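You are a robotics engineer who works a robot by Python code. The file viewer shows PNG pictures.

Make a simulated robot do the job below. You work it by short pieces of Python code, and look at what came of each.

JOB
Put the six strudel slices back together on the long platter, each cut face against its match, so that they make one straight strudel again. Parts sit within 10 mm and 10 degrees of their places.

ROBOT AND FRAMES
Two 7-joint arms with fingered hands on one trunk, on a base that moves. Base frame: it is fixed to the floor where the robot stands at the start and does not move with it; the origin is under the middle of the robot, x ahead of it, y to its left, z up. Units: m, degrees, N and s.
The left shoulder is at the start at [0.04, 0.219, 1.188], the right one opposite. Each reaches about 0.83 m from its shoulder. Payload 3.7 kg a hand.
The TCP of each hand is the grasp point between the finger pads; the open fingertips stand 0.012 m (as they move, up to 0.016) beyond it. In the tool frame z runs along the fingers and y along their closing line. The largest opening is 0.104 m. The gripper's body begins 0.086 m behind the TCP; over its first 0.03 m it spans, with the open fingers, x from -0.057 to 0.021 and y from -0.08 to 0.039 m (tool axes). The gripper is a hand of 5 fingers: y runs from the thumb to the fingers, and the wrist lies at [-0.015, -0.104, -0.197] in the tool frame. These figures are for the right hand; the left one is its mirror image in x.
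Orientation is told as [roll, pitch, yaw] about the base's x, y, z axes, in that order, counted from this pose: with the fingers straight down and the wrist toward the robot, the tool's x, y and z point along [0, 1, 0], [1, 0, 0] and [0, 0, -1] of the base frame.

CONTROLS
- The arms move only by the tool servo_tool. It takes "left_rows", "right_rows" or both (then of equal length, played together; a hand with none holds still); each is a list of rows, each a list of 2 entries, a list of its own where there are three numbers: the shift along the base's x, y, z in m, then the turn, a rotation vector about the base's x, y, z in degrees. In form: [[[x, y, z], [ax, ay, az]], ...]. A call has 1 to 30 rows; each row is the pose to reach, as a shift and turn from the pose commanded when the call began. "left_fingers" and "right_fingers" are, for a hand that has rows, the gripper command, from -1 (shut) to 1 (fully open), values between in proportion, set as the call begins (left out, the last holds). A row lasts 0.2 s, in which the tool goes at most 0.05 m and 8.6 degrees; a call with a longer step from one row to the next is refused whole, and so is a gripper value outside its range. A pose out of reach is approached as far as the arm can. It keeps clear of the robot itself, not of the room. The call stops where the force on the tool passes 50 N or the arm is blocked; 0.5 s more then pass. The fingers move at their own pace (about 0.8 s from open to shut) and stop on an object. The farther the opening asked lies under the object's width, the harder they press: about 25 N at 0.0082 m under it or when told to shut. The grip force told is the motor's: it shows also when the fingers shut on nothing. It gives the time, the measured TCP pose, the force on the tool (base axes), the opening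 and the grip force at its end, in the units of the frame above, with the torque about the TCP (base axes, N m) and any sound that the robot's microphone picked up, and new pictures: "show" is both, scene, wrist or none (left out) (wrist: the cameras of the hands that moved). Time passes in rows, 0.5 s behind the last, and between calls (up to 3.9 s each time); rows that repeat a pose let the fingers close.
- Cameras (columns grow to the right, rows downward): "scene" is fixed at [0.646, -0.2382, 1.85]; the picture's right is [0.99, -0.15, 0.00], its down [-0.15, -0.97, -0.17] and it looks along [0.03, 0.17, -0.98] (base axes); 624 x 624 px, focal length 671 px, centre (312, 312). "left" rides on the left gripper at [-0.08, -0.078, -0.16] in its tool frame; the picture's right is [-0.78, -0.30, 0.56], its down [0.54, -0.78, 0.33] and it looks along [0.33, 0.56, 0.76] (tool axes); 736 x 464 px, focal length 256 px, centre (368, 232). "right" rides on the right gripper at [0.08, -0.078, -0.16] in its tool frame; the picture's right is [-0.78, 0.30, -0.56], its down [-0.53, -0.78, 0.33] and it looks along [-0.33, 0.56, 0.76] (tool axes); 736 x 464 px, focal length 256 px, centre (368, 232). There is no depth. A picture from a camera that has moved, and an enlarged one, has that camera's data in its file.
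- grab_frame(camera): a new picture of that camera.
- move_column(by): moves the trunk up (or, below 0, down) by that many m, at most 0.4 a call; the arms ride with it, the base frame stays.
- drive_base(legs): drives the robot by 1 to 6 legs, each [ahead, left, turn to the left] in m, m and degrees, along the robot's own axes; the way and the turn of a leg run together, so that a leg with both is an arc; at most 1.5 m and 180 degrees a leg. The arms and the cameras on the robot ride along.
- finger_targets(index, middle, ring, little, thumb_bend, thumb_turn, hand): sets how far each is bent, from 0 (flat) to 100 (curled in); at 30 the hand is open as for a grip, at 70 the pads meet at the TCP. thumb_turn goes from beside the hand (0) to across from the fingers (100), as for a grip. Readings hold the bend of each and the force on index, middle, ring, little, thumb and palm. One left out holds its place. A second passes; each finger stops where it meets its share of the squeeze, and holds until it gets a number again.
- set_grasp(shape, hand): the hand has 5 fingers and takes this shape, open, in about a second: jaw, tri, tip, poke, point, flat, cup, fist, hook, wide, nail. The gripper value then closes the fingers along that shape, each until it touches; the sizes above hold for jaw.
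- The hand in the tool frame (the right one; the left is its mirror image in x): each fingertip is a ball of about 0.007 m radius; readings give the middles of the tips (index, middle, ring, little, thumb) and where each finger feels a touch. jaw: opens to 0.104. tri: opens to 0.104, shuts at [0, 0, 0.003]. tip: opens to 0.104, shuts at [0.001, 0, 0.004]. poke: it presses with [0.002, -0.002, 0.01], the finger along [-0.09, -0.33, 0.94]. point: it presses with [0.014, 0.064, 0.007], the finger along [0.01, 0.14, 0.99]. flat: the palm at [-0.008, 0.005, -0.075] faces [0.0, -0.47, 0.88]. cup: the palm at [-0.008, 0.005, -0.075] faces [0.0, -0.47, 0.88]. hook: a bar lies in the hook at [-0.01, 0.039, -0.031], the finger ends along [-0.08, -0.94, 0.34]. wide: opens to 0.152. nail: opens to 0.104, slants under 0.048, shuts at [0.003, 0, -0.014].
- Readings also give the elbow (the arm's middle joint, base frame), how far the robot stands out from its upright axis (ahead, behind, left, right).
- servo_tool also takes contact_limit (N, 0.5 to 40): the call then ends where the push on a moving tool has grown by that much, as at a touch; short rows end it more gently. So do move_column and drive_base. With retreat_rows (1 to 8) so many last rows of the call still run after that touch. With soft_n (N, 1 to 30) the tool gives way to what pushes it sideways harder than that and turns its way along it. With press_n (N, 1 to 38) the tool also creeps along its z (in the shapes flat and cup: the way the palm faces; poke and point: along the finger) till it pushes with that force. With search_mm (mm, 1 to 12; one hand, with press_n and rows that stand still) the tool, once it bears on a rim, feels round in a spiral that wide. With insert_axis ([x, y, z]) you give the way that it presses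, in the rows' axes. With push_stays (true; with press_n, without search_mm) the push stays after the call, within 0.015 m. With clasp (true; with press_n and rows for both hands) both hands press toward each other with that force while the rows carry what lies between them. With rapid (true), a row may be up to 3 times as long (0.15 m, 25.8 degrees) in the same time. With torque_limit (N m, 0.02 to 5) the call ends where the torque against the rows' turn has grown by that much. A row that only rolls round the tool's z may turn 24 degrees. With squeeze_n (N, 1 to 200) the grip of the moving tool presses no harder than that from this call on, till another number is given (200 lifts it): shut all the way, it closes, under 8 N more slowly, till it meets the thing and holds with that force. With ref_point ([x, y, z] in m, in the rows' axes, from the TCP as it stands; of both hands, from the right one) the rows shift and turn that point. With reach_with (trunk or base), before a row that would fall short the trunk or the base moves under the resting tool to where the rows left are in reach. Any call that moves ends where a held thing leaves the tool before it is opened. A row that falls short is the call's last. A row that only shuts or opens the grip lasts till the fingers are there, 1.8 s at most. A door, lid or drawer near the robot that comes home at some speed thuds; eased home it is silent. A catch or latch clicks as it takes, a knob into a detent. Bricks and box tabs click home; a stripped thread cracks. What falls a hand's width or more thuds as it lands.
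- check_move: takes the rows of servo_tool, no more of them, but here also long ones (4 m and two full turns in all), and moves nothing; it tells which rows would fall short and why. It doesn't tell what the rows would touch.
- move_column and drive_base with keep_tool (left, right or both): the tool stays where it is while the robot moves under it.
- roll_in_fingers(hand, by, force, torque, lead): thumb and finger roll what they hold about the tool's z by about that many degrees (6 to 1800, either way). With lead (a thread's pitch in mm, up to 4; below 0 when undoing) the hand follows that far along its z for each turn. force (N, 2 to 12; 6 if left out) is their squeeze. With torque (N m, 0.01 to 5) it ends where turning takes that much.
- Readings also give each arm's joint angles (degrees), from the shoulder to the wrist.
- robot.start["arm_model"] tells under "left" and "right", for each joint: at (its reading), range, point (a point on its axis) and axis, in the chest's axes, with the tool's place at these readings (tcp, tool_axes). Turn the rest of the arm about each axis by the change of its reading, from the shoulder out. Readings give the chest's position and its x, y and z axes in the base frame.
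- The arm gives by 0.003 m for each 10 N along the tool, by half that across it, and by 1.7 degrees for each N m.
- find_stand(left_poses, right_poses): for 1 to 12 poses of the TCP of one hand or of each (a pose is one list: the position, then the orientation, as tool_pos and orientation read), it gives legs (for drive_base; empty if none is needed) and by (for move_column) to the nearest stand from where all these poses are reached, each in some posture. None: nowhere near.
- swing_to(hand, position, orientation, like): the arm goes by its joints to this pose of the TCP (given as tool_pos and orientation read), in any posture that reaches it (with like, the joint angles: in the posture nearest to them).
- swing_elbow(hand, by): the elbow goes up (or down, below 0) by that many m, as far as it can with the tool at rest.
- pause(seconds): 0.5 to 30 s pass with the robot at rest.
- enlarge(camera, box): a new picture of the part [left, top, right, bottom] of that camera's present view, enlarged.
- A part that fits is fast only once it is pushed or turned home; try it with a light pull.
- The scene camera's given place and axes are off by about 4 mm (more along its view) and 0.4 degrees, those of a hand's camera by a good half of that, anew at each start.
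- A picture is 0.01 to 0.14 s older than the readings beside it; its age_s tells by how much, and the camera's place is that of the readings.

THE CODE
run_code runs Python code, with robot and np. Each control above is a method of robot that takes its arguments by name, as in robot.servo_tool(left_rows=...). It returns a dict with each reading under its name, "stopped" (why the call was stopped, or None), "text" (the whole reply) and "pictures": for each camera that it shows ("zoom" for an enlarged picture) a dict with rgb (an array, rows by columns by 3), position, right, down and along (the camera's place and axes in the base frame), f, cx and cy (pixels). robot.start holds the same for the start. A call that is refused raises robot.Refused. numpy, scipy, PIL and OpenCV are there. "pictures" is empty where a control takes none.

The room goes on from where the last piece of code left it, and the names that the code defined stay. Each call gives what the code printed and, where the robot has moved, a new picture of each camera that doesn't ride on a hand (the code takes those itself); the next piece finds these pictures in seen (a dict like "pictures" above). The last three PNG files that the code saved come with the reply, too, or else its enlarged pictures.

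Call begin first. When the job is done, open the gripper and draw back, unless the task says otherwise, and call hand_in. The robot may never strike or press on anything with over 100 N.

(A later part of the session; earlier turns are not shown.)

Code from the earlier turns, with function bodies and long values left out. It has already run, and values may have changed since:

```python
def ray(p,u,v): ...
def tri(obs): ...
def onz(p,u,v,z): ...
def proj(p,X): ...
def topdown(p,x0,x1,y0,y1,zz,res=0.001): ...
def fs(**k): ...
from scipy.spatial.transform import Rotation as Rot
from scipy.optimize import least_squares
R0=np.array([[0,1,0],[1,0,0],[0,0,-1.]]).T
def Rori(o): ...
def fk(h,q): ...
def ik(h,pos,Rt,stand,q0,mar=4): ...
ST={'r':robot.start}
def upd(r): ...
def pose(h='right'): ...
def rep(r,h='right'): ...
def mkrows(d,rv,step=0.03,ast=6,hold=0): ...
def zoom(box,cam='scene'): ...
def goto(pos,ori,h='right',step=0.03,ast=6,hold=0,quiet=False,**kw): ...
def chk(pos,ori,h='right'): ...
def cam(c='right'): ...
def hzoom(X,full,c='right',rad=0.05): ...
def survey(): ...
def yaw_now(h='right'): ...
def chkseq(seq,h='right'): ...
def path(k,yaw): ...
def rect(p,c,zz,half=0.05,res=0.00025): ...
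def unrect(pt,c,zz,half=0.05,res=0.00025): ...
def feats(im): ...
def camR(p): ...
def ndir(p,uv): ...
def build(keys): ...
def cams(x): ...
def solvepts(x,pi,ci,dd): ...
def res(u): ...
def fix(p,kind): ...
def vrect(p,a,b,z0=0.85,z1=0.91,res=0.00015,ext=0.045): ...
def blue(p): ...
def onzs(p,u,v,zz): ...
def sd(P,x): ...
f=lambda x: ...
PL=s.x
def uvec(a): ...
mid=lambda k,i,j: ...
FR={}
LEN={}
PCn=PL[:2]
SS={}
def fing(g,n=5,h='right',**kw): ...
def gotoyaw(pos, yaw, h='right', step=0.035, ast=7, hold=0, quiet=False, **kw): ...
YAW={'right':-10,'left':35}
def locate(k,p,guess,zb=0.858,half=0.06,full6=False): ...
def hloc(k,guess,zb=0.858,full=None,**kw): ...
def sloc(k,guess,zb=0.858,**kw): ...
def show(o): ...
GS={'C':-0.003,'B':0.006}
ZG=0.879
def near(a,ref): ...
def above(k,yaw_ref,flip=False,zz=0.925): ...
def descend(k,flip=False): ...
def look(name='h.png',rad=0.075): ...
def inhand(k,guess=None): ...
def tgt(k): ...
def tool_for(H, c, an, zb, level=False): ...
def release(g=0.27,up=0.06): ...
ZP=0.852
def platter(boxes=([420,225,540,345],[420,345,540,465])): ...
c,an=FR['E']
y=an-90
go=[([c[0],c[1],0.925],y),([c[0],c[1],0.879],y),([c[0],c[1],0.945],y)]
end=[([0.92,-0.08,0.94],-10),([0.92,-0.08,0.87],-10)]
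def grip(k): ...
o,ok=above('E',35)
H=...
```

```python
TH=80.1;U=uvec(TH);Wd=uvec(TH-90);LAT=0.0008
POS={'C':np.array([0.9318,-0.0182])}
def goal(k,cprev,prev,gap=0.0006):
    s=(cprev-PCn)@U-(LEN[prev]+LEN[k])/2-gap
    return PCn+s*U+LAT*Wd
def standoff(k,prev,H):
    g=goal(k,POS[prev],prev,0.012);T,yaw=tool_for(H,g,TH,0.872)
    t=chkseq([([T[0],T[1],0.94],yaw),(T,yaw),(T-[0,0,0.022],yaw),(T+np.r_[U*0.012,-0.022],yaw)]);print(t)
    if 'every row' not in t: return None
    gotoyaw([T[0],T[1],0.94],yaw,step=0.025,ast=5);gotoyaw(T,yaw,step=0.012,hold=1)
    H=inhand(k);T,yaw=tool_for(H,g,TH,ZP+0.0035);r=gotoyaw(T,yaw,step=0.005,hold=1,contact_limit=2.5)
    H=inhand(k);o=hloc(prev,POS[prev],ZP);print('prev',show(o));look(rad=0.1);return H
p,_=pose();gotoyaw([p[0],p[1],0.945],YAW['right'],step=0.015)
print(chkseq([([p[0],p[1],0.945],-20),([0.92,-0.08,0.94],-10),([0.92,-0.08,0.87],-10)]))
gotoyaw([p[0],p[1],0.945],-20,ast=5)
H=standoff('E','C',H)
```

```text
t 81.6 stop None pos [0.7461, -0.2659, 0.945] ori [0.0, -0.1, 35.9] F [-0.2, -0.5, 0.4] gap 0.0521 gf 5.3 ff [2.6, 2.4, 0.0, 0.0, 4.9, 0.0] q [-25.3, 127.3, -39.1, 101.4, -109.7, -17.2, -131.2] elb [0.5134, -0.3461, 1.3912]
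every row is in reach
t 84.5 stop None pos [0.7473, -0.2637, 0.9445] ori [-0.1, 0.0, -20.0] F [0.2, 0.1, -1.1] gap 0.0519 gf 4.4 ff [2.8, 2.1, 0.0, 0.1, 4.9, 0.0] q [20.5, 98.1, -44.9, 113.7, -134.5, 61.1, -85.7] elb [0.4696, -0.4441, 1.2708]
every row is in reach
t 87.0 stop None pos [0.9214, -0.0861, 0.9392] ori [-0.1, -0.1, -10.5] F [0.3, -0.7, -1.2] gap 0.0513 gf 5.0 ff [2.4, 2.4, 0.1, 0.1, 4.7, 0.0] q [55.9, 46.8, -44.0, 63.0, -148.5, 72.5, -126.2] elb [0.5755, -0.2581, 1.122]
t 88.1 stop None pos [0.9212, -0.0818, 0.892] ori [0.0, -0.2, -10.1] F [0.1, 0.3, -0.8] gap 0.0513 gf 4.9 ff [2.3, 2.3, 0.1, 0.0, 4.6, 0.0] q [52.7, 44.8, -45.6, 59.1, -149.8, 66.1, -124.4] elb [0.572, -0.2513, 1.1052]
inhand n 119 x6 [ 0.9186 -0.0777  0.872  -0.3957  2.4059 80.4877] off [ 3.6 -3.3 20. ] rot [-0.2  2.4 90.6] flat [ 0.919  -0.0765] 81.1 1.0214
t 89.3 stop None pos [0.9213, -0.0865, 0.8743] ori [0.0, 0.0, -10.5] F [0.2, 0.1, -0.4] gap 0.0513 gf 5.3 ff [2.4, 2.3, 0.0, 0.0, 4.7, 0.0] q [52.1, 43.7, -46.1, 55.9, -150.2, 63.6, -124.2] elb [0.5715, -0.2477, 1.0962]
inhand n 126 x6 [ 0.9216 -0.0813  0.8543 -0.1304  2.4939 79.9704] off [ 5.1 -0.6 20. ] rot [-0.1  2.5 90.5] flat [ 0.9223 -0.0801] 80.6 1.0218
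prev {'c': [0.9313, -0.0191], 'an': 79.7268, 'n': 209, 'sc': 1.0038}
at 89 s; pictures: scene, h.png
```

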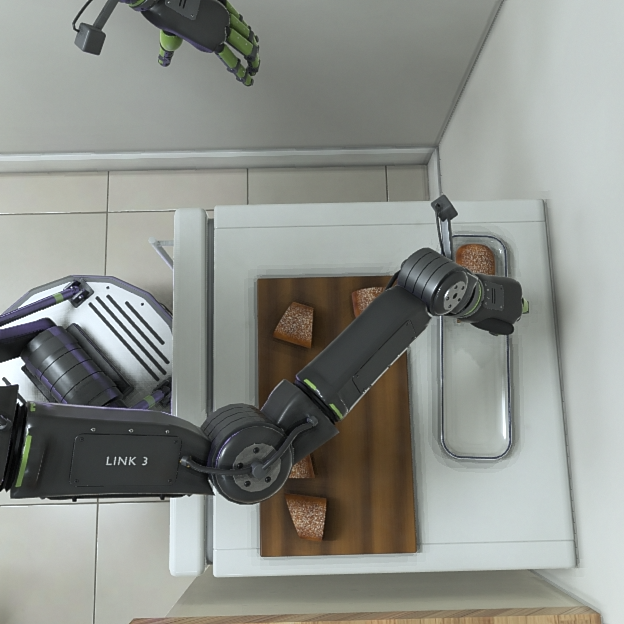

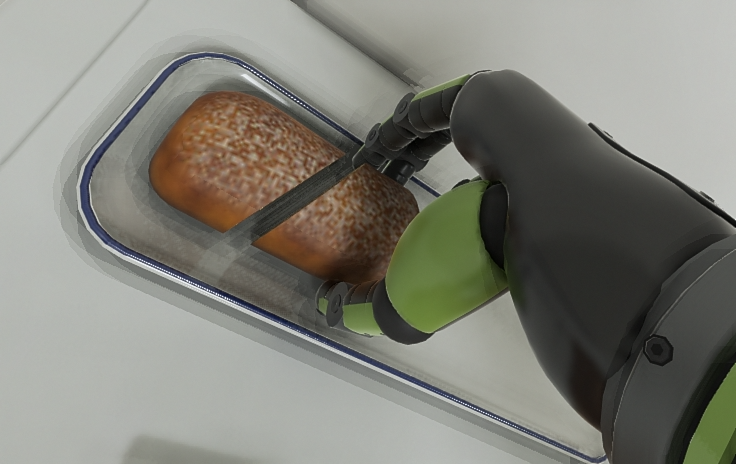

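```python
def both(k,prev):
    full=cam();p,Rm=pose();zb=p[2]-(ZG-0.858)
    a=hloc(k,p[:2],zb,full=full,full6=True);b=hloc(prev,POS[prev],ZP,full=full,full6=True)
    return a['x6'],b['x6']
def report(k,prev):
    a,b=both(k,prev);d=a[:3]-b[:3]
    print(k,'gap mm',round((-d[:2]@U-(LEN[k]+LEN[prev])/2)*1000,1),'lat',round(d[:2]@Wd*1000,1),'dz',round(d[2]*1000,1),'ang',a[3:].round(1),'prev',b.round(4));return a,b
def rel(d,rv=(0,0,0),ref=None,step=0.003,hold=1,**kw):
    if ref is not None: kw['ref_point']=[float(v) for v in ref]
    r=upd(robot.servo_tool(right_rows=mkrows(d,rv,step,2,hold),**kw));rep(r);return r
def adjust(k,prev,gap,dz):
    a,b=report(k,prev)
    latp=(POS[prev]-PCn)@Wd
    want=np.r_[b[:2]-U*((LEN[k]+LEN[prev])/2+gap)+Wd*(LAT-latp)*0.6,b[2]+dz]
    rv=np.degrees((Rot.from_euler('z',TH,degrees=True)*Rot.from_euler('xyz',a[3:],degrees=True).inv()).as_rotvec())
    if np.linalg.norm(rv)>9 or np.linalg.norm(want-a[:3])>0.02: raise Exception('odd')
    return rel(want-a[:3],rv,ref=a[:3]-pose()[0],contact_limit=2)
def setdown():
    return rel([0,0,-0.007],step=0.001,hold=0,contact_limit=2)
adjust('E','C',0.004,0.002)
adjust('E','C',0.0005,0.0015)
report('E','C');setdown();report('E','C');look(rad=0.09);
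```

```text
E gap mm 12.3 lat 1.5 dz 1.7 ang [-0.1  2.4 80. ] prev [ 0.931  -0.019   0.8526  0.1011  0.0054 79.7163]
t 90.4 stop None pos [0.9221, -0.0774, 0.8755] ori [2.8, 0.4, -10.4] F [-0.1, -0.4, 0.2] gap 0.0513 gf 5.1 ff [2.5, 2.3, 0.0, 0.1, 4.7, 0.0] q [51.7, 43.7, -45.2, 56.2, -148.9, 62.2, -123.7] elb [0.569, -0.2479, 1.0978]
E gap mm 3.6 lat -0.0 dz 2.3 ang [ 0.4 -0.1 79.9] prev [ 0.9303 -0.0184  0.8537  0.1912 -0.0323 79.661 ]
t 91.2 stop None pos [0.922, -0.0757, 0.8746] ori [2.7, -0.1, -10.2] F [0.3, -0.7, -0.6] gap 0.0513 gf 4.9 ff [2.5, 2.4, 0.0, 0.1, 4.7, 0.0] q [51.7, 43.5, -45.4, 56.2, -149.2, 61.8, -123.7] elb [0.5658, -0.2461, 1.0959]
E gap mm 0.9 lat 0.2 dz 2.1 ang [-0.1 -0.2 80.5] prev [ 0.9308 -0.0193  0.8535  0.0451 -0.0952 79.7713]
t 92.8 stop stopped in row 5 (right hand): the force on the tool changed by as much as was asked; the commanded pose now lies on the row's line, as far along as the tool got pos [0.9212, -0.0753, 0.872] ori [2.7, 0.0, -10.1] F [0.1, -0.2, -0.5] gap 0.0514 gf 5.3 ff [3.1, 1.8, 0.1, 0.0, 4.8, 0.0] q [51.5, 43.5, -45.6, 56.1, -149.3, 61.5, -123.5] elb [0.5696, -0.2412, 1.0961]
E gap mm 0.5 lat -0.2 dz -0.0 ang [ 0.1  0.2 78.9] prev [ 0.9314 -0.0183  0.8522  0.0842 -0.0818 79.7048]
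at 93 s; pictures: scene, h.png
```

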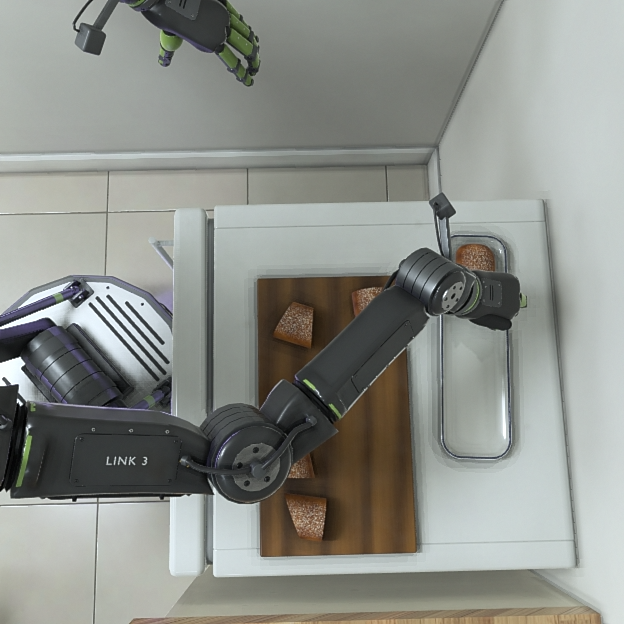

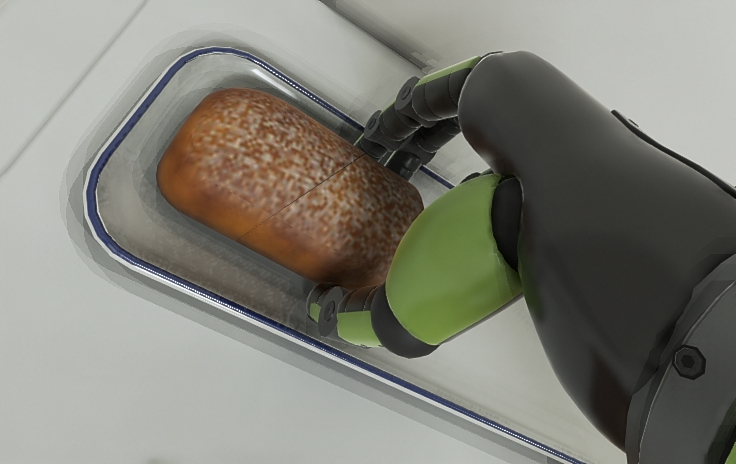

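```python
def release(g=0.23,up=0.06):
    ft=np.array(ST['r']['right_fingertips']);m=((ft[0,1]+ft[1,1])/2+ft[4,1])/2*0.7;s=Wd*m
    rows=[[[0,0,0.0],[0,0,0]]]+[[[s[0]*.5,s[1]*.5,0.0],[0,0,0]]]+[[[s[0],s[1],0.001],[0,0,0]]]*2
    r=upd(robot.servo_tool(right_rows=rows,right_fingers=g));rep(r)
    rows=[[[0,0,z],[0,0,0]] for z in (0.004,0.009,0.016,0.025,0.04,up,up,up)]
    r=upd(robot.servo_tool(right_rows=rows));rep(r)
release();report_=[show(hloc(k,g,ZP)) for k,g in (('C',POS['C']),('E',goal('E',POS['C'],'C')))];print(report_)
c,an=FR['A'];y=an-90
print(chkseq([([0.78,-0.15,0.95],-30),([c[0],c[1],0.95],y),([c[0],c[1],0.879],y),([c[0],c[1],0.95],y),([0.78,-0.15,0.95],-30),([0.91,-0.13,0.94],-10),([0.91,-0.13,0.87],-10)]))
gotoyaw([0.78,-0.15,0.95],-30);gotoyaw([c[0],c[1],0.95],y,hold=1)
def platepos(ks):
    for k in ks:
        g=POS.get(k,PCn+SS[k]*U);o=sloc(k,g,ZP)
        if o is None: print(k,'hidden');continue
        POS[k]=o['c'];print(k,o['c'].round(4),'s',round((o['c']-PCn)@U*1000,1),'lat',round((o['c']-PCn)@Wd*1000,1),'an',round(o['an'],1),o['n'])
platepos('CE')
o,ok=above('A',-115);look();
```

```text
t 94.5 stop None pos [0.9214, -0.0743, 0.8742] ori [2.7, -0.1, -10.1] F [-1.0, 0.2, 0.7] gap 0.0623 gf 0.0 ff [0.1, 0.0, 0.0, 0.0, 0.0, 0.0] q [51.4, 43.7, -45.6, 56.9, -149.3, 61.9, -123.2] elb [0.5677, -0.2473, 1.0941]
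t 96.2 stop None pos [0.9208, -0.0767, 0.9333] ori [2.7, -0.1, -10.1] F [-0.1, 0.0, -1.2] gap 0.0622 gf 0.1 ff [0.1, 0.1, 0.1, 0.0, 0.0, 0.0] q [55.5, 47.1, -45.2, 63.3, -146.6, 69.8, -124.4] elb [0.5739, -0.2583, 1.1203]
[{'c': [0.932, -0.0186], 'an': 79.7155, 'n': 222, 'sc': 1.005}, {'c': [0.9236, -0.0694], 'an': 79.4751, 'n': 181, 'sc': 1.0069}]
every row is in reach
t 97.9 stop None pos [0.7814, -0.1478, 0.9489] ori [-0.1, 0.0, -30.2] F [0.4, 0.0, 0.2] gap 0.0622 gf 0.0 ff [0.0, 0.0, 0.1, 0.0, 0.0, 0.1] q [38.0, 65.2, -40.5, 103.8, -146.1, 96.1, -89.7] elb [0.534, -0.3611, 1.1295]
t 101.8 stop None pos [0.654, -0.0735, 0.9522] ori [-0.2, -0.1, -115.0] F [0.3, 0.3, -0.4] gap 0.0622 gf 0.1 ff [0.1, 0.1, 0.0, 0.1, 0.1, 0.0] q [87.4, 49.3, -101.3, 91.8, -84.0, 112.8, 13.4] elb [0.6003, -0.2491, 1.2181]
C [ 0.9318 -0.0182] s 122.6 lat 1.0 an 79.7 242
E [ 0.9235 -0.0687] s 71.5 lat 1.5 an 79.4 208
t 102.7 stop None pos [0.6526, -0.0743, 0.9238] ori [-0.2, -0.1, -115.0] F [0.4, 0.8, 0.2] gap 0.0707 gf 0.2 ff [0.0, 0.1, 0.1, 0.0, 0.1, 0.0] q [84.4, 48.3, -102.2, 90.0, -86.1, 109.8, 12.6] elb [0.5972, -0.2435, 1.2084]
seen {'c': [0.6534, -0.0745], 'an': -25.2392, 'n': 245, 'sc': 1.0116}
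at 103 s; pictures: scene, h.png
```

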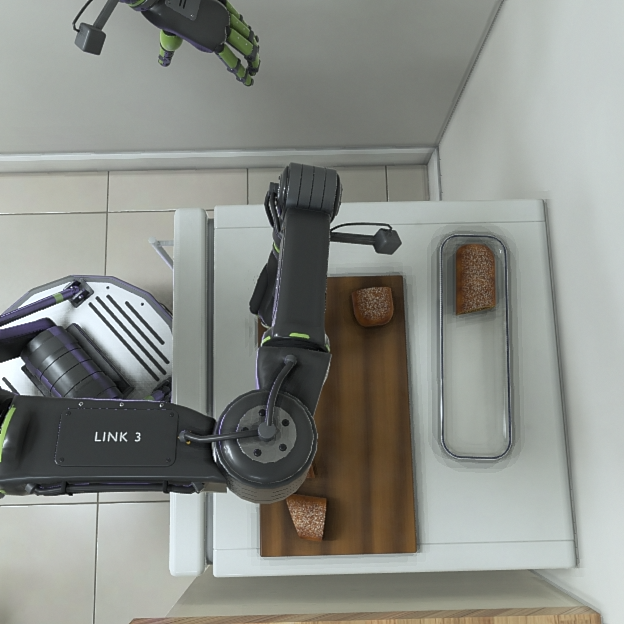

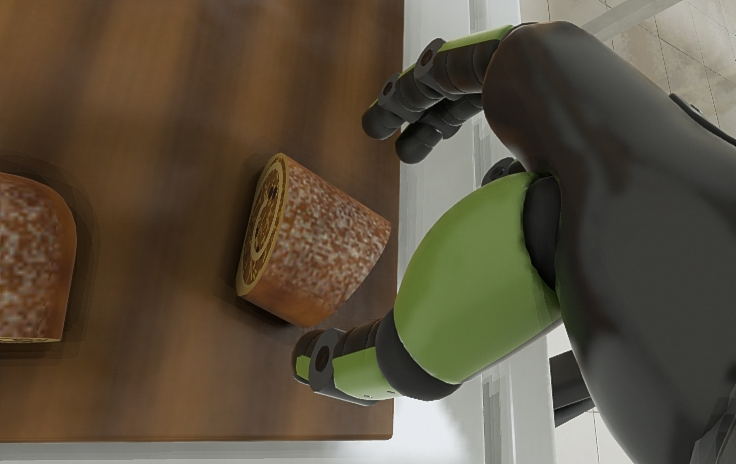

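```python
def pick(k):
    r=descend(k);o=hloc(k,FR[k][0]);print(show(o))
    if r['stopped'] is None and o is not None and np.linalg.norm(o['c']-FR[k][0])<0.0035: return grip(k)
    raise Exception('check')
H=pick('A')
assert H is not None and 0.045<ST['r']['right_finger_gap']<0.06
p,_=pose();gotoyaw([p[0],p[1],0.95],YAW['right'],step=0.015)
gotoyaw([0.78,-0.15,0.95],-30,step=0.025,ast=5)
H=standoff('A','E',H);report('A','E');
```

```text
t 105.8 stop None pos [0.6536, -0.0739, 0.8808] ori [0.3, 0.1, -115.4] F [0.6, 0.0, 0.2] gap 0.0707 gf 0.1 ff [0.0, 0.1, 0.1, 0.1, 0.0, 0.1] q [79.7, 46.4, -103.4, 86.6, -89.0, 104.9, 12.1] elb [0.5995, -0.2336, 1.1881]
{'c': [0.6537, -0.0751], 'an': -25.2593, 'n': 145, 'sc': 1.0045}
t 108.3 stop None pos [0.6543, -0.0741, 0.8812] ori [0.3, 0.1, -115.5] F [-0.1, -0.7, 1.1] gap 0.0526 gf 4.8 ff [2.3, 2.5, 0.0, 0.1, 5.2, 0.0] q [79.7, 46.5, -103.4, 86.6, -89.0, 104.9, 12.1] elb [0.6008, -0.2381, 1.1877]
[[0.0097, 0.0323, 0.0047], [-0.0086, 0.033, 0.0045], [-0.0252, -0.0051, -0.0635], [-0.0367, -0.0063, -0.0693], [-0.0002, -0.0349, 0.0027]]
t 109.5 stop None pos [0.6532, -0.0741, 0.9015] ori [0.3, 0.1, -115.5] F [0.7, 0.0, 0.2] gap 0.0525 gf 4.6 ff [2.4, 2.4, 0.1, 0.1, 4.9, 0.1] q [84.7, 47.0, -106.9, 88.5, -85.7, 105.2, 12.6] elb [0.6004, -0.2348, 1.2058]
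inhand n 120 x6 [  0.6563  -0.0723   0.8789  -0.9314  -1.1428 -23.9356] off [ 1.9 -2.9 22.6] rot [-1.  -0.8 91.6] flat [ 0.6569 -0.071 ] -24.5 0.9895
t 110.6 stop None pos [0.654, -0.074, 0.9478] ori [-0.2, 0.1, -115.4] F [-0.3, -0.6, 0.2] gap 0.0525 gf 4.7 ff [2.4, 2.4, 0.0, 0.1, 4.7, 0.0] q [89.4, 49.1, -104.6, 91.6, -82.6, 110.9, 13.2] elb [0.5995, -0.2475, 1.2257]
t 114.7 stop None pos [0.7791, -0.1517, 0.952] ori [0.1, -0.3, -29.8] F [0.7, -0.1, 0.3] gap 0.0525 gf 5.0 ff [2.4, 2.3, 0.0, 0.1, 4.7, 0.0] q [106.2, 70.2, -124.9, 105.0, -127.6, 78.4, -71.4] elb [0.5544, -0.3586, 1.2508]
every row is in reach
t 116.4 stop None pos [0.9182, -0.127, 0.939] ori [0.4, 0.2, -11.7] F [-0.1, 0.5, 0.0] gap 0.0525 gf 5.2 ff [2.5, 2.2, 0.1, 0.0, 4.6, 0.0] q [96.8, 56.7, -120.4, 66.9, -114.0, 51.0, -107.2] elb [0.586, -0.2908, 1.2394]
t 117.8 stop None pos [0.9134, -0.1278, 0.8955] ori [-0.2, 0.3, -11.2] F [0.1, 0.0, -0.2] gap 0.0525 gf 5.1 ff [2.4, 2.2, 0.1, 0.0, 4.6, 0.1] q [91.2, 55.0, -120.9, 64.8, -116.2, 46.7, -103.8] elb [0.5925, -0.2841, 1.2199]
inhand n 98 x6 [ 0.9118 -0.1247  0.8731 -0.4707 -0.7488 80.4238] off [ 2.8 -2.  22.4] rot [-0.8 -0.9 91.6] flat [ 0.9108 -0.1243] 80.1 0.99
t 119.2 stop None pos [0.9149, -0.1262, 0.8766] ori [-0.1, -0.1, -11.6] F [0.1, -0.4, -0.4] gap 0.0521 gf 5.1 ff [2.6, 2.2, 0.1, 0.0, 4.8, 0.0] q [88.5, 53.6, -121.0, 62.6, -117.3, 44.7, -101.7] elb [0.5925, -0.2708, 1.2115]
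inhand n 103 x6 [ 0.913  -0.1251  0.854  -0.548   0.7365 79.4328] off [ 0.7 -2.1 22.6] rot [-0.4  0.6 91. ] flat [ 0.9119 -0.1235] 79.5 0.9949
prev {'c': [0.9221, -0.0694], 'an': 79.4713, 'n': 200, 'sc': 1.0031}
A gap mm 10.7 lat 0.7 dz 1.6 ang [-0.5  0.8 79.4] prev [ 0.9219 -0.0695  0.8524 -0.0816  0.2015 79.4098]
at 119 s; pictures: scene, h.png
```

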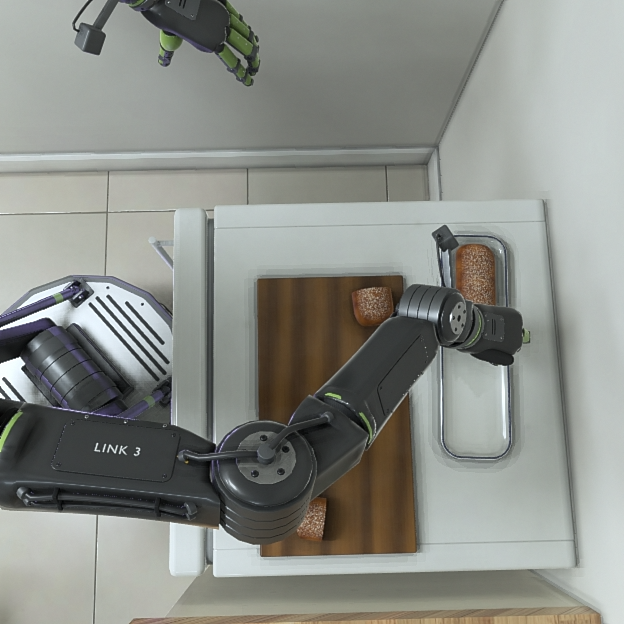

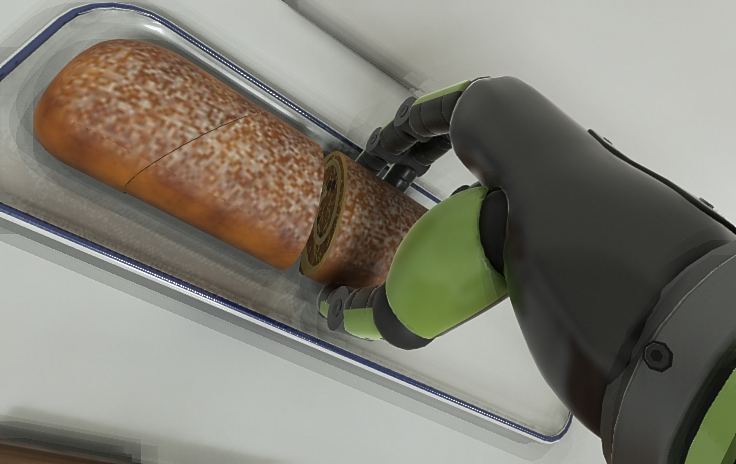

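```python
def join(k,prev):
    adjust(k,prev,0.004,0.002)
    adjust(k,prev,0.0004,0.0015)
    report(k,prev);r=setdown();a,b=report(k,prev);look(rad=0.09)
    d=a[:3]-b[:3];gap=-d[:2]@U-(LEN[k]+LEN[prev])/2
    return gap<0.0018 and abs(d[:2]@Wd)<0.002 and abs(d[2])<0.0015 and abs(a[5]-TH)<2.5
ok=join('A','E');print(ok)
if ok:
    release()
    c,an=FR['D'];y=an-90
    print(chkseq([([0.75,-0.2,0.95],-30),([0.66,-0.25,0.95],-110),([c[0],c[1],0.95],y),([c[0],c[1],0.879],y),([c[0],c[1],0.95],y),([0.66,-0.25,0.95],-110),([0.75,-0.2,0.95],-30),([0.905,-0.17,0.94],-10),([0.905,-0.17,0.87],-10)]))
    gotoyaw([0.75,-0.2,0.95],-30,hold=1);platepos('CEA');print(show(hloc('D',c)),FR['D'])
```

```text
A gap mm 10.7 lat 0.7 dz 1.6 ang [-0.6  0.8 79.4] prev [ 0.922  -0.0694  0.8524 -0.1579  0.1112 79.446 ]
t 120.2 stop None pos [0.9141, -0.121, 0.8767] ori [0.7, 0.1, -11.1] F [0.2, -0.4, -0.5] gap 0.0521 gf 5.0 ff [2.6, 2.1, 0.0, 0.0, 4.6, 0.1] q [88.4, 53.5, -120.5, 62.6, -116.7, 44.1, -102.1] elb [0.5925, -0.2708, 1.2115]
A gap mm 4.5 lat -0.4 dz 2.5 ang [-0.2 -0.2 79.9] prev [ 0.922  -0.0695  0.853  -0.0113  0.1062 79.4299]
t 121.0 stop None pos [0.9141, -0.116, 0.8757] ori [0.3, 0.8, -10.6] F [0.1, -0.5, -1.0] gap 0.0521 gf 4.8 ff [2.6, 2.1, 0.1, 0.1, 4.8, 0.0] q [88.0, 52.4, -120.3, 61.1, -115.1, 44.2, -104.0] elb [0.5968, -0.2673, 1.2106]
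A gap mm 0.3 lat -0.2 dz 1.1 ang [ 0.3  0.3 80.4] prev [ 0.9234 -0.069   0.8533 -0.0923  0.0799 79.4045]
t 122.3 stop stopped in row 4 (right hand): the force on the tool changed by as much as was asked; the commanded pose now lies on the row's line, as far along as the tool got pos [0.9153, -0.116, 0.8752] ori [0.3, 0.8, -10.6] F [0.4, -0.4, 0.4] gap 0.0527 gf 5.2 ff [2.5, 2.2, 0.0, 0.1, 4.7, 0.0] q [87.8, 52.2, -120.2, 60.6, -115.0, 44.1, -104.2] elb [0.5979, -0.2664, 1.2089]
A gap mm 0.5 lat 0.4 dz 0.0 ang [ 0.   0.1 81.7] prev [ 0.9226 -0.0698  0.8531 -0.0126  0.0862 79.427 ]
True
t 124.0 stop None pos [0.914, -0.1164, 0.8744] ori [0.3, 0.8, -10.6] F [-0.5, 0.7, 0.3] gap 0.0657 gf 0.0 ff [0.0, 0.1, 0.0, 0.0, 0.0, 0.0] q [87.9, 52.5, -120.2, 61.3, -115.4, 44.2, -103.8] elb [0.5931, -0.2675, 1.2115]
t 125.8 stop None pos [0.9137, -0.1183, 0.9349] ori [0.3, 0.8, -10.6] F [-0.8, 0.0, 0.0] gap 0.0654 gf 0.1 ff [0.0, 0.1, 0.0, 0.0, 0.0, 0.1] q [95.4, 56.3, -118.7, 67.1, -114.3, 51.4, -107.7] elb [0.5904, -0.2829, 1.2381]
every row is in reach
t 127.6 stop None pos [0.7513, -0.1975, 0.9493] ori [0.2, -0.5, -29.9] F [0.4, 0.3, 0.8] gap 0.0654 gf 0.1 ff [0.0, 0.0, 0.1, 0.0, 0.0, 0.1] q [101.9, 82.1, -118.6, 113.3, -133.1, 80.8, -75.1] elb [0.5182, -0.407, 1.2327]
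C [ 0.9318 -0.0182] s 122.6 lat 1.0 an 79.7 251
E [ 0.9235 -0.0687] s 71.5 lat 1.5 an 79.4 210
A [ 0.916  -0.1141] s 25.5 lat 1.9 an 81.2 304
{'c': [0.6164, -0.2651], 'an': -86.0388, 'n': 202, 'sc': 1.0003} (array([ 0.6157, -0.2662]), -86.1)
at 128 s; pictures: scene, h.png
```

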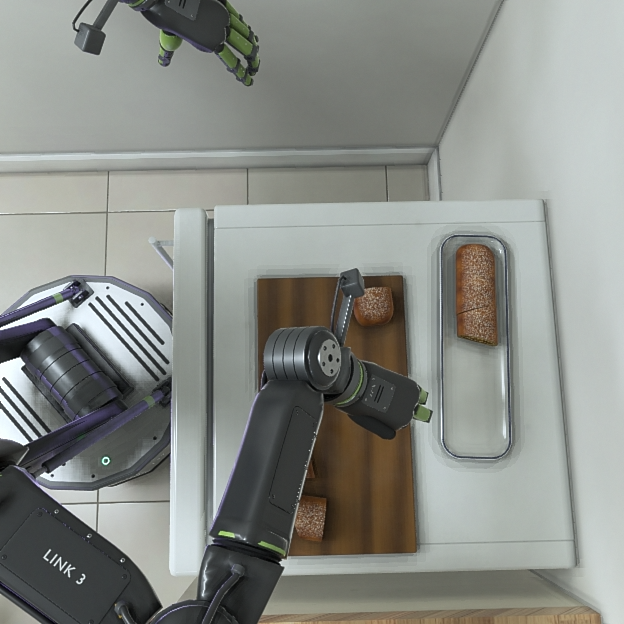

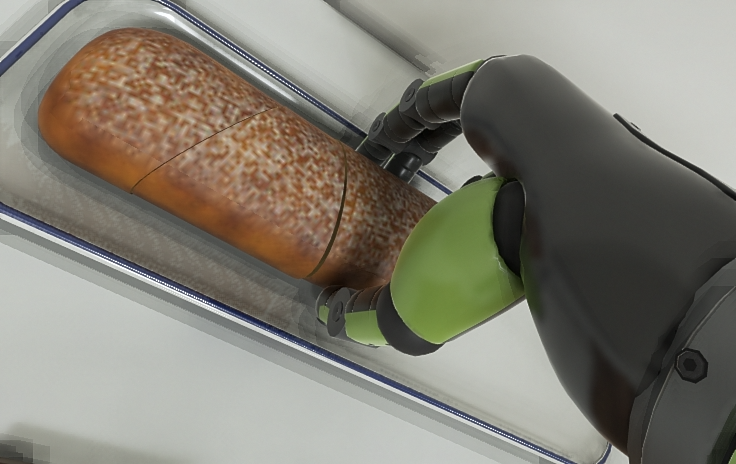

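```python
gotoyaw([0.66,-0.25,0.95],-110);r=gotoyaw([c[0],c[1],0.95],y,hold=1)
assert r['stopped'] is None
o,ok=above('D',-176)
if ok: H=pick('D')
look();
```

```text
t 130.4 stop None pos [0.6588, -0.2501, 0.9511] ori [0.0, 0.1, -110.2] F [0.0, -0.1, 0.4] gap 0.0654 gf 0.0 ff [0.0, 0.0, 0.0, 0.0, 0.1, 0.0] q [94.6, 78.2, -109.9, 106.4, -97.8, 111.5, -6.7] elb [0.5314, -0.3899, 1.2292]
t 132.7 stop None pos [0.6157, -0.267, 0.9502] ori [0.0, 0.1, -176.1] F [0.4, 0.0, 1.3] gap 0.0654 gf 0.0 ff [0.0, 0.0, 0.1, 0.0, 0.0, 0.0] q [89.7, 87.1, -104.1, 95.9, -68.1, 104.4, 39.9] elb [0.4964, -0.4259, 1.2214]
t 133.8 stop None pos [0.6162, -0.2705, 0.9249] ori [-0.2, 0.0, -175.9] F [0.4, 0.5, 0.5] gap 0.0757 gf 0.0 ff [0.1, 0.0, 0.0, 0.0, 0.0, 0.0] q [86.7, 86.2, -105.6, 94.2, -69.0, 100.4, 37.2] elb [0.5014, -0.4212, 1.2215]
seen {'c': [0.6152, -0.2673], 'an': -85.9848, 'n': 201, 'sc': 1.0014}
t 136.4 stop None pos [0.6146, -0.2719, 0.8794] ori [-0.2, -0.1, -175.9] F [0.3, -1.0, 0.1] gap 0.0757 gf 0.1 ff [0.0, 0.0, 0.0, 0.1, 0.0, 0.0] q [80.9, 83.1, -108.2, 90.8, -69.3, 92.8, 33.9] elb [0.5125, -0.4138, 1.2133]
{'c': [0.6152, -0.2652], 'an': -86.1066, 'n': 88, 'sc': 1.0038}
t 138.9 stop None pos [0.6146, -0.272, 0.8795] ori [-0.2, 0.0, -175.9] F [0.5, -0.2, 0.6] gap 0.0523 gf 4.9 ff [2.2, 2.7, 0.0, 0.0, 4.8, 0.0] q [80.9, 83.1, -108.2, 90.8, -69.3, 92.7, 33.9] elb [0.5125, -0.4138, 1.2133]
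[[0.0084, 0.0312, 0.0046], [-0.0082, 0.0302, 0.0037], [-0.0252, -0.0061, -0.0627], [-0.0368, -0.0058, -0.0695], [0.0001, -0.0368, 0.0025]]
t 140.3 stop None pos [0.6146, -0.2712, 0.8988] ori [-0.2, -0.1, -175.9] F [0.3, 0.3, -1.4] gap 0.0523 gf 4.9 ff [2.3, 2.6, 0.1, 0.0, 4.8, 0.0] q [82.7, 84.8, -106.3, 92.8, -69.4, 96.1, 35.5] elb [0.5057, -0.4158, 1.216]
inhand n 76 x6 [  0.6178  -0.2654   0.8799  -0.0317  -0.3849 -86.4297] off [-5.5 -3.7 18.9] rot [ 0.1 -0.6 89.5] flat [ 0.6166 -0.264 ] -86.6 1.0147
at 140 s; pictures: scene, h.png
```

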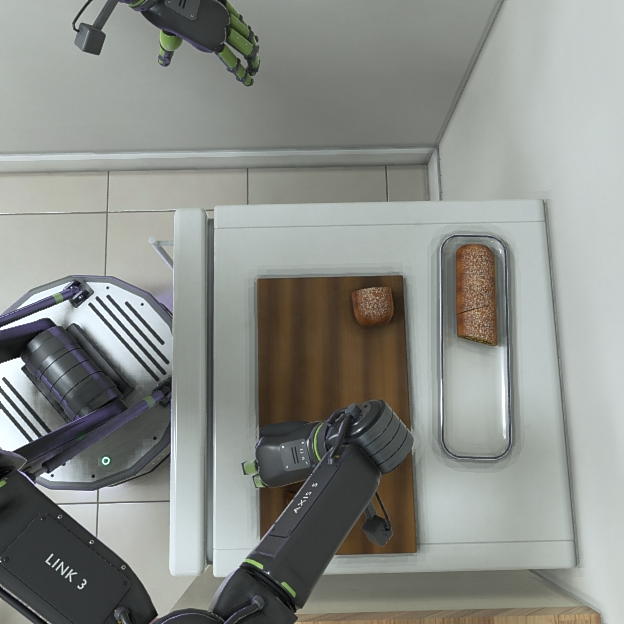

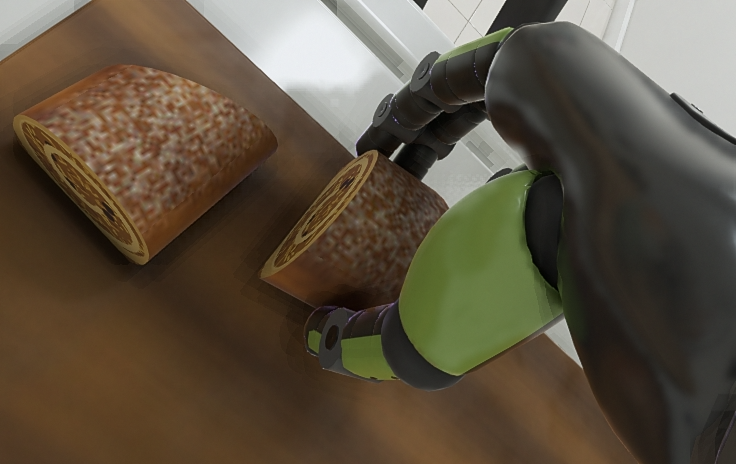

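```python
p,_=pose();gotoyaw([p[0],p[1],0.95],YAW['right'],step=0.015)
gotoyaw([0.66,-0.25,0.95],-110,ast=5);gotoyaw([0.75,-0.2,0.95],-30,ast=5)
H=standoff('D','A',H);report('D','A');
```

```text
t 141.6 stop None pos [0.6153, -0.272, 0.9503] ori [0.3, -0.1, -176.5] F [0.4, 0.5, 0.0] gap 0.0523 gf 5.4 ff [2.2, 2.6, 0.0, 0.0, 4.8, 0.1] q [86.8, 87.5, -101.2, 95.6, -68.5, 104.8, 39.8] elb [0.4966, -0.4268, 1.2238]
t 144.8 stop None pos [0.66, -0.2505, 0.9495] ori [-0.1, -0.1, -109.9] F [-0.2, 0.3, -0.2] gap 0.0523 gf 4.8 ff [2.2, 2.7, 0.0, 0.0, 4.7, 0.0] q [85.6, 78.3, -99.7, 105.9, -99.5, 113.4, -7.5] elb [0.532, -0.3902, 1.2206]
t 148.3 stop None pos [0.751, -0.1996, 0.9516] ori [0.1, 0.4, -29.7] F [-0.3, -0.6, -0.7] gap 0.0523 gf 5.0 ff [2.1, 2.7, 0.0, 0.0, 4.8, 0.0] q [85.1, 83.3, -99.8, 113.2, -133.6, 82.2, -77.8] elb [0.5151, -0.4083, 1.2213]
every row is in reach
t 150.2 stop None pos [0.9114, -0.166, 0.9389] ori [-0.1, -0.1, -9.8] F [-0.5, 0.0, -1.1] gap 0.0523 gf 4.6 ff [2.1, 2.6, 0.0, 0.0, 4.8, 0.0] q [82.8, 65.6, -96.6, 71.2, -123.0, 55.9, -115.3] elb [0.5687, -0.3331, 1.205]
t 151.6 stop None pos [0.9062, -0.1672, 0.8915] ori [-0.1, -0.2, -9.3] F [0.1, -0.3, -0.5] gap 0.0523 gf 4.8 ff [2.2, 2.6, 0.0, 0.1, 4.9, 0.0] q [77.1, 63.6, -97.6, 68.3, -125.0, 49.8, -112.0] elb [0.5702, -0.3235, 1.1917]
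inhand n 54 x6 [ 0.9052 -0.1689  0.8707 -0.1628 -1.1721 80.0532] off [-1.8 -0.8 20.8] rot [ 0.  -1.3 89.3] flat [ 0.905 -0.17 ] 79.7 0.9993
t 152.8 stop None pos [0.9063, -0.1708, 0.8756] ori [0.4, 0.5, -9.4] F [-0.1, 0.3, -0.4] gap 0.0523 gf 5.0 ff [2.2, 2.6, 0.1, 0.0, 4.8, 0.0] q [79.5, 62.7, -104.4, 66.8, -122.6, 45.9, -110.1] elb [0.5728, -0.3212, 1.1935]
inhand n 60 x6 [ 0.903  -0.1706  0.8558  0.5723 -1.5003 79.9733] off [-0.4 -3.2 19.9] rot [ 0.1 -1.1 89.4] flat [ 0.9038 -0.1725] 79.8 1.0009
prev {'c': [0.9154, -0.113], 'an': 81.2635, 'n': 241, 'sc': 1.0061}
D gap mm 12.4 lat -1.9 dz 2.9 ang [ 0.7 -1.5 79.9] prev [ 0.9148 -0.1128  0.8529  0.1083  0.0108 81.2672]
at 153 s; pictures: scene, h.png
```

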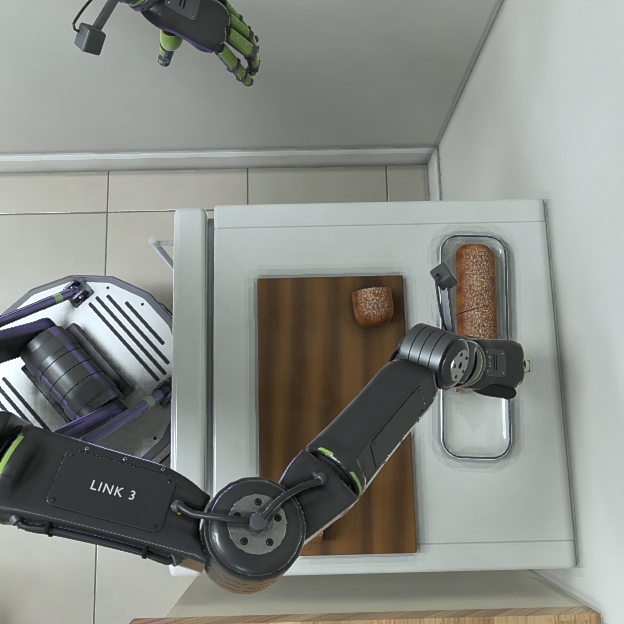

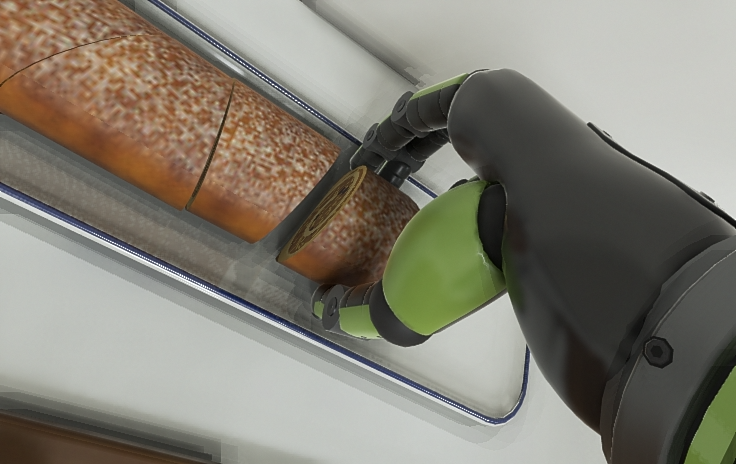

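```python
ok=join('D','A');print(ok)
if ok:
    release()
    gotoyaw([0.72,-0.28,0.95],-10,hold=1);platepos('CEAD')
    c,an=FR['F'];y=an-90;print(show(hloc('F',c)),FR['F'])
    g=c+uvec(an)*GS['F']
    go=[([g[0],g[1],0.95],-10),([g[0],g[1],0.95],y),([g[0],g[1],0.879],y),([g[0],g[1],0.95],y)]
    print(chkseq(go))
    print(chkseq(go+[([g[0],g[1],0.95],-20),([0.9,-0.22,0.94],-10),([0.9,-0.22,0.87],-10)]))
```

```text
D gap mm 12.4 lat -1.8 dz 2.9 ang [ 0.5 -1.6 80. ] prev [ 0.9149 -0.1128  0.8529  0.086   0.0093 81.2513]
t 154.1 stop None pos [0.9095, -0.1604, 0.875] ori [-1.4, -0.5, -8.8] F [0.4, 0.7, -0.8] gap 0.0523 gf 5.1 ff [2.3, 2.6, 0.1, 0.0, 4.7, 0.0] q [79.4, 60.6, -104.8, 65.7, -124.4, 47.1, -109.4] elb [0.5771, -0.3112, 1.193]
D gap mm 3.7 lat -0.0 dz 1.1 ang [-0.2  0.2 80.6] prev [ 0.9155 -0.1136  0.852   0.0709 -0.0533 81.2778]
t 154.8 stop None pos [0.9093, -0.1584, 0.8754] ori [-1.2, -0.3, -9.3] F [0.2, 0.0, -1.4] gap 0.0523 gf 5.5 ff [2.3, 2.6, 0.0, 0.1, 4.7, 0.1] q [79.4, 60.1, -104.7, 65.6, -124.5, 47.7, -108.7] elb [0.5797, -0.3079, 1.1918]
D gap mm -0.0 lat -0.9 dz 1.2 ang [-0.2  0.1 80. ] prev [ 0.9151 -0.1123  0.8531 -0.0355  0.0331 81.2607]
t 156.4 stop stopped in row 5 (right hand): the force on the tool changed by as much as was asked; the commanded pose now lies on the row's line, as far along as the tool got pos [0.9083, -0.158, 0.8725] ori [-1.3, -0.3, -9.3] F [0.4, -0.9, 0.6] gap 0.0523 gf 4.7 ff [2.6, 2.9, 0.1, 0.0, 4.8, 0.0] q [79.3, 60.1, -104.7, 65.6, -124.6, 47.6, -108.5] elb [0.5797, -0.3079, 1.1918]
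D gap mm 0.6 lat -1.2 dz -0.0 ang [ 0.3  0.2 80. ] prev [ 0.9154 -0.1142  0.8533 -0.0235 -0.0405 80.8681]
True
t 158.3 stop None pos [0.9068, -0.1571, 0.8742] ori [-1.3, -0.4, -9.3] F [0.4, 0.5, 0.8] gap 0.0647 gf 0.1 ff [0.1, 0.1, 0.1, 0.0, 0.1, 0.1] q [79.4, 60.4, -104.7, 66.3, -124.9, 47.9, -108.1] elb [0.5779, -0.3102, 1.1877]
t 160.1 stop None pos [0.9063, -0.1567, 0.9336] ori [-1.3, -0.3, -9.3] F [0.9, 0.0, 1.1] gap 0.064 gf 0.2 ff [0.0, 0.0, 0.0, 0.0, 0.1, 0.0] q [85.8, 64.0, -102.4, 71.9, -123.1, 55.4, -112.5] elb [0.5745, -0.3223, 1.21]
t 162.2 stop None pos [0.7214, -0.2798, 0.9501] ori [0.3, 0.4, -10.1] F [-0.2, 0.1, 1.5] gap 0.064 gf 0.1 ff [0.0, 0.0, 0.0, 0.0, 0.0, 0.1] q [83.4, 105.1, -99.6, 118.9, -132.7, 59.7, -106.1] elb [0.4143, -0.4767, 1.2282]
C [ 0.9318 -0.0182] s 122.6 lat 1.0 an 79.7 248
E [ 0.9235 -0.0684] s 71.7 lat 1.4 an 79.7 213
A [ 0.9156 -0.1132] s 26.2 lat 1.3 an 80.8 298
D [ 0.9066 -0.1596] s -21.0 lat 0.4 an 80.1 227
{'c': [0.6298, -0.3481], 'an': 164.5107, 'n': 208, 'sc': 0.9996} (array([ 0.6298, -0.3483]), 164.6)
every row is in reach
every row is in reach
at 162 s; pictures: scene, h.png
```

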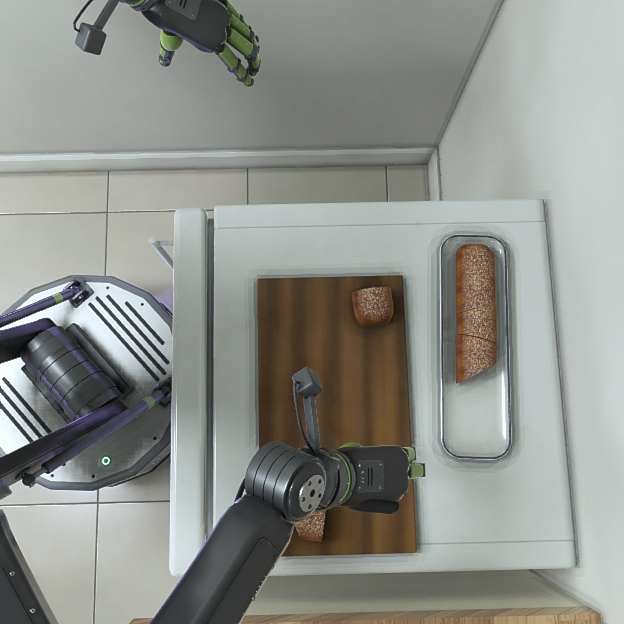

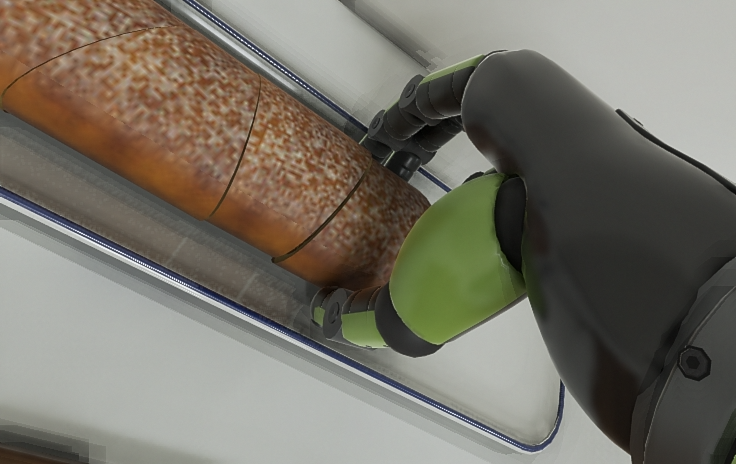

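```python
gotoyaw([g[0],g[1],0.95],-10);r=gotoyaw([g[0],g[1],0.95],y,hold=1)
assert r['stopped'] is None and abs(r['right_orientation'][2]-y)<2
o,ok=above('F',75)
if ok: H=pick('F')
look();
```

```text
t 163.6 stop None pos [0.635, -0.3515, 0.9497] ori [-0.1, 0.0, -9.8] F [-0.6, -0.4, 0.4] gap 0.064 gf 0.1 ff [0.0, 0.0, 0.0, 0.0, 0.0, 0.0] q [79.2, 126.3, -102.4, 129.5, -135.5, 49.6, -111.9] elb [0.3012, -0.5034, 1.2513]
t 167.2 stop None pos [0.6385, -0.3487, 0.9499] ori [0.2, -0.1, 74.6] F [-0.2, -0.7, -0.2] gap 0.064 gf 0.1 ff [0.0, 0.0, 0.0, 0.0, 0.0, 0.0] q [-11.7, 126.4, -64.6, 97.0, -147.0, -50.2, -139.7] elb [0.4753, -0.3794, 1.3939]
t 168.3 stop None pos [0.6364, -0.3505, 0.9263] ori [-0.3, -0.2, 74.5] F [-0.8, -1.0, 0.1] gap 0.0736 gf 0.0 ff [0.0, 0.0, 0.1, 0.0, 0.0, 0.0] q [-11.9, 122.6, -64.1, 96.3, -147.1, -47.4, -141.7] elb [0.4759, -0.3852, 1.3742]
seen {'c': [0.6305, -0.3462], 'an': 164.5715, 'n': 174, 'sc': 1.0054}
t 170.7 stop None pos [0.6374, -0.3491, 0.8776] ori [0.3, -0.1, 74.3] F [0.7, -0.1, 0.2] gap 0.0736 gf 0.1 ff [0.0, 0.0, 0.1, 0.0, 0.0, 0.1] q [-15.1, 115.0, -60.2, 92.3, -149.1, -44.0, -141.9] elb [0.489, -0.407, 1.3353]
{'c': [0.6293, -0.3474], 'an': 164.6638, 'n': 140, 'sc': 1.0008}
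t 173.1 stop None pos [0.6372, -0.3489, 0.8773] ori [0.3, -0.1, 74.3] F [-0.2, 0.3, -0.1] gap 0.0521 gf 5.2 ff [2.7, 2.5, 0.0, 0.0, 4.9, 0.1] q [-15.1, 114.9, -60.2, 92.4, -149.1, -43.9, -142.0] elb [0.4902, -0.4063, 1.3337]
[[0.0084, 0.0324, 0.0039], [-0.0092, 0.0325, 0.0037], [-0.0247, -0.0063, -0.0628], [-0.0361, -0.0061, -0.069], [0.0003, -0.0369, 0.0029]]
t 174.3 stop None pos [0.638, -0.3485, 0.8984] ori [0.2, -0.1, 74.3] F [-0.2, 0.0, 0.0] gap 0.0521 gf 5.6 ff [2.4, 2.5, 0.1, 0.0, 4.9, 0.1] q [-13.8, 118.2, -61.6, 94.2, -148.3, -45.2, -141.5] elb [0.4876, -0.4013, 1.3522]
inhand n 136 x6 [  0.6287  -0.3461   0.8783   0.237    2.4233 164.6853] off [ 9.6 -0.3 20.1] rot [ 0.3  2.6 90.4] flat [ 0.6277 -0.3452] 165.8 1.0158
at 174 s; pictures: scene, h.png
```

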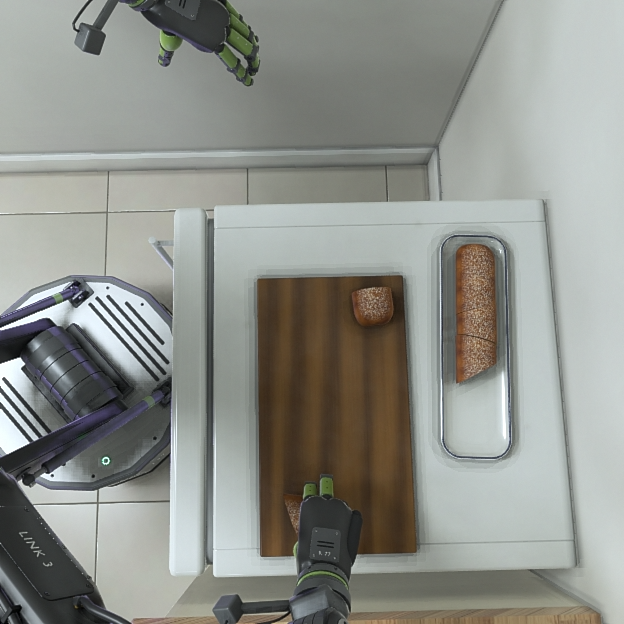

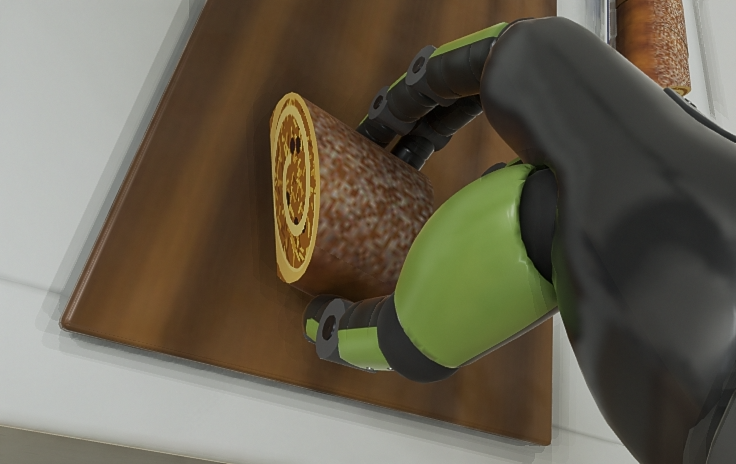

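```python
p,_=pose();gotoyaw([p[0],p[1],0.925],YAW['right'],step=0.015)
t=chkseq([([p[0],p[1],0.925],-20),([0.75,-0.28,0.94],-15),([0.9,-0.22,0.94],-10),([0.9,-0.22,0.87],-10)]);print(t)
assert 'every row' in t
gotoyaw([p[0],p[1],0.925],-20,ast=5);gotoyaw([0.75,-0.28,0.94],-15,hold=1)
H=inhand('F');tilt=Rot.from_matrix(R0@H[1]).as_euler('xyz',degrees=True)[1]
if abs(tilt)<6.5:
    H=standoff('F','D',H);report('F','D')
else: look()
```

```text
t 175.2 stop None pos [0.6377, -0.3484, 0.9243] ori [-0.3, 0.3, 74.4] F [0.0, -0.4, -0.7] gap 0.0521 gf 5.0 ff [2.4, 2.4, 0.1, 0.0, 4.9, 0.1] q [-12.2, 122.7, -63.3, 96.4, -147.7, -46.6, -140.7] elb [0.4828, -0.3904, 1.375]
every row is in reach
t 179.6 stop None pos [0.6401, -0.3483, 0.9262] ori [0.2, -0.1, -19.6] F [0.3, 0.0, -1.6] gap 0.0521 gf 5.0 ff [2.4, 2.3, 0.1, 0.1, 4.7, 0.1] q [81.4, 121.8, -107.0, 129.6, -142.7, 57.2, -97.0] elb [0.3248, -0.503, 1.2369]
t 180.9 stop None pos [0.7485, -0.2816, 0.9412] ori [-0.4, -0.1, -15.2] F [0.1, -0.4, -0.2] gap 0.0519 gf 4.7 ff [2.8, 2.3, 0.0, 0.0, 5.1, 0.0] q [80.9, 99.6, -97.6, 113.3, -133.4, 62.3, -101.3] elb [0.4397, -0.4665, 1.2219]
inhand n 110 x6 [ 0.7486 -0.2702  0.9199  0.4288  1.1385 74.7208] off [11.2 -3.  21.2] rot [ 0.5  0.7 89.9] flat [ 0.7489 -0.2693] 75.3 1.0017
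every row is in reach
t 182.8 stop None pos [0.8968, -0.2285, 0.9369] ori [0.2, 0.1, -9.7] F [-0.4, 0.4, -0.9] gap 0.0519 gf 5.3 ff [2.8, 2.2, 0.1, 0.0, 5.0, 0.1] q [80.1, 74.6, -92.6, 75.2, -121.1, 53.9, -121.2] elb [0.5424, -0.3763, 1.2024]
t 184.2 stop None pos [0.9005, -0.2283, 0.8936] ori [0.2, 0.1, -9.7] F [0.1, 0.8, -0.3] gap 0.052 gf 4.9 ff [2.2, 2.5, 0.0, 0.1, 4.8, 0.0] q [75.0, 71.9, -94.0, 71.4, -122.7, 47.9, -118.0] elb [0.5504, -0.3637, 1.1852]
inhand n 104 x6 [ 0.9    -0.2196  0.8719  0.0899  2.4444 81.3634] off [ 8.4 -1.9 21.8] rot [-0.   2.6 91.1] flat [ 0.8999 -0.2175] 82.5 1.0039
t 185.5 stop None pos [0.8948, -0.2259, 0.8781] ori [-0.1, -0.1, -11.0] F [0.6, 0.2, -0.4] gap 0.052 gf 5.2 ff [2.1, 2.6, 0.0, 0.1, 4.9, 0.1] q [73.2, 71.1, -94.5, 71.7, -125.2, 47.6, -113.6] elb [0.5503, -0.3606, 1.1833]
inhand n 124 x6 [ 0.8935 -0.2164  0.8566 -0.0053  3.5662 79.3966] off [ 9.1 -3.2 21.5] rot [ 0.1  3.5 90.4] flat [ 0.8936 -0.2136] 81.0 1.0106
prev {'c': [0.9043, -0.1591], 'an': 80.1603, 'n': 196, 'sc': 1.0053}
F gap mm 11.6 lat -0.3 dz 3.7 ang [-0.   3.5 79.5] prev [ 0.9038 -0.159   0.8528  0.1849  0.0795 80.1131]
at 186 s; pictures: scene, h.png
```

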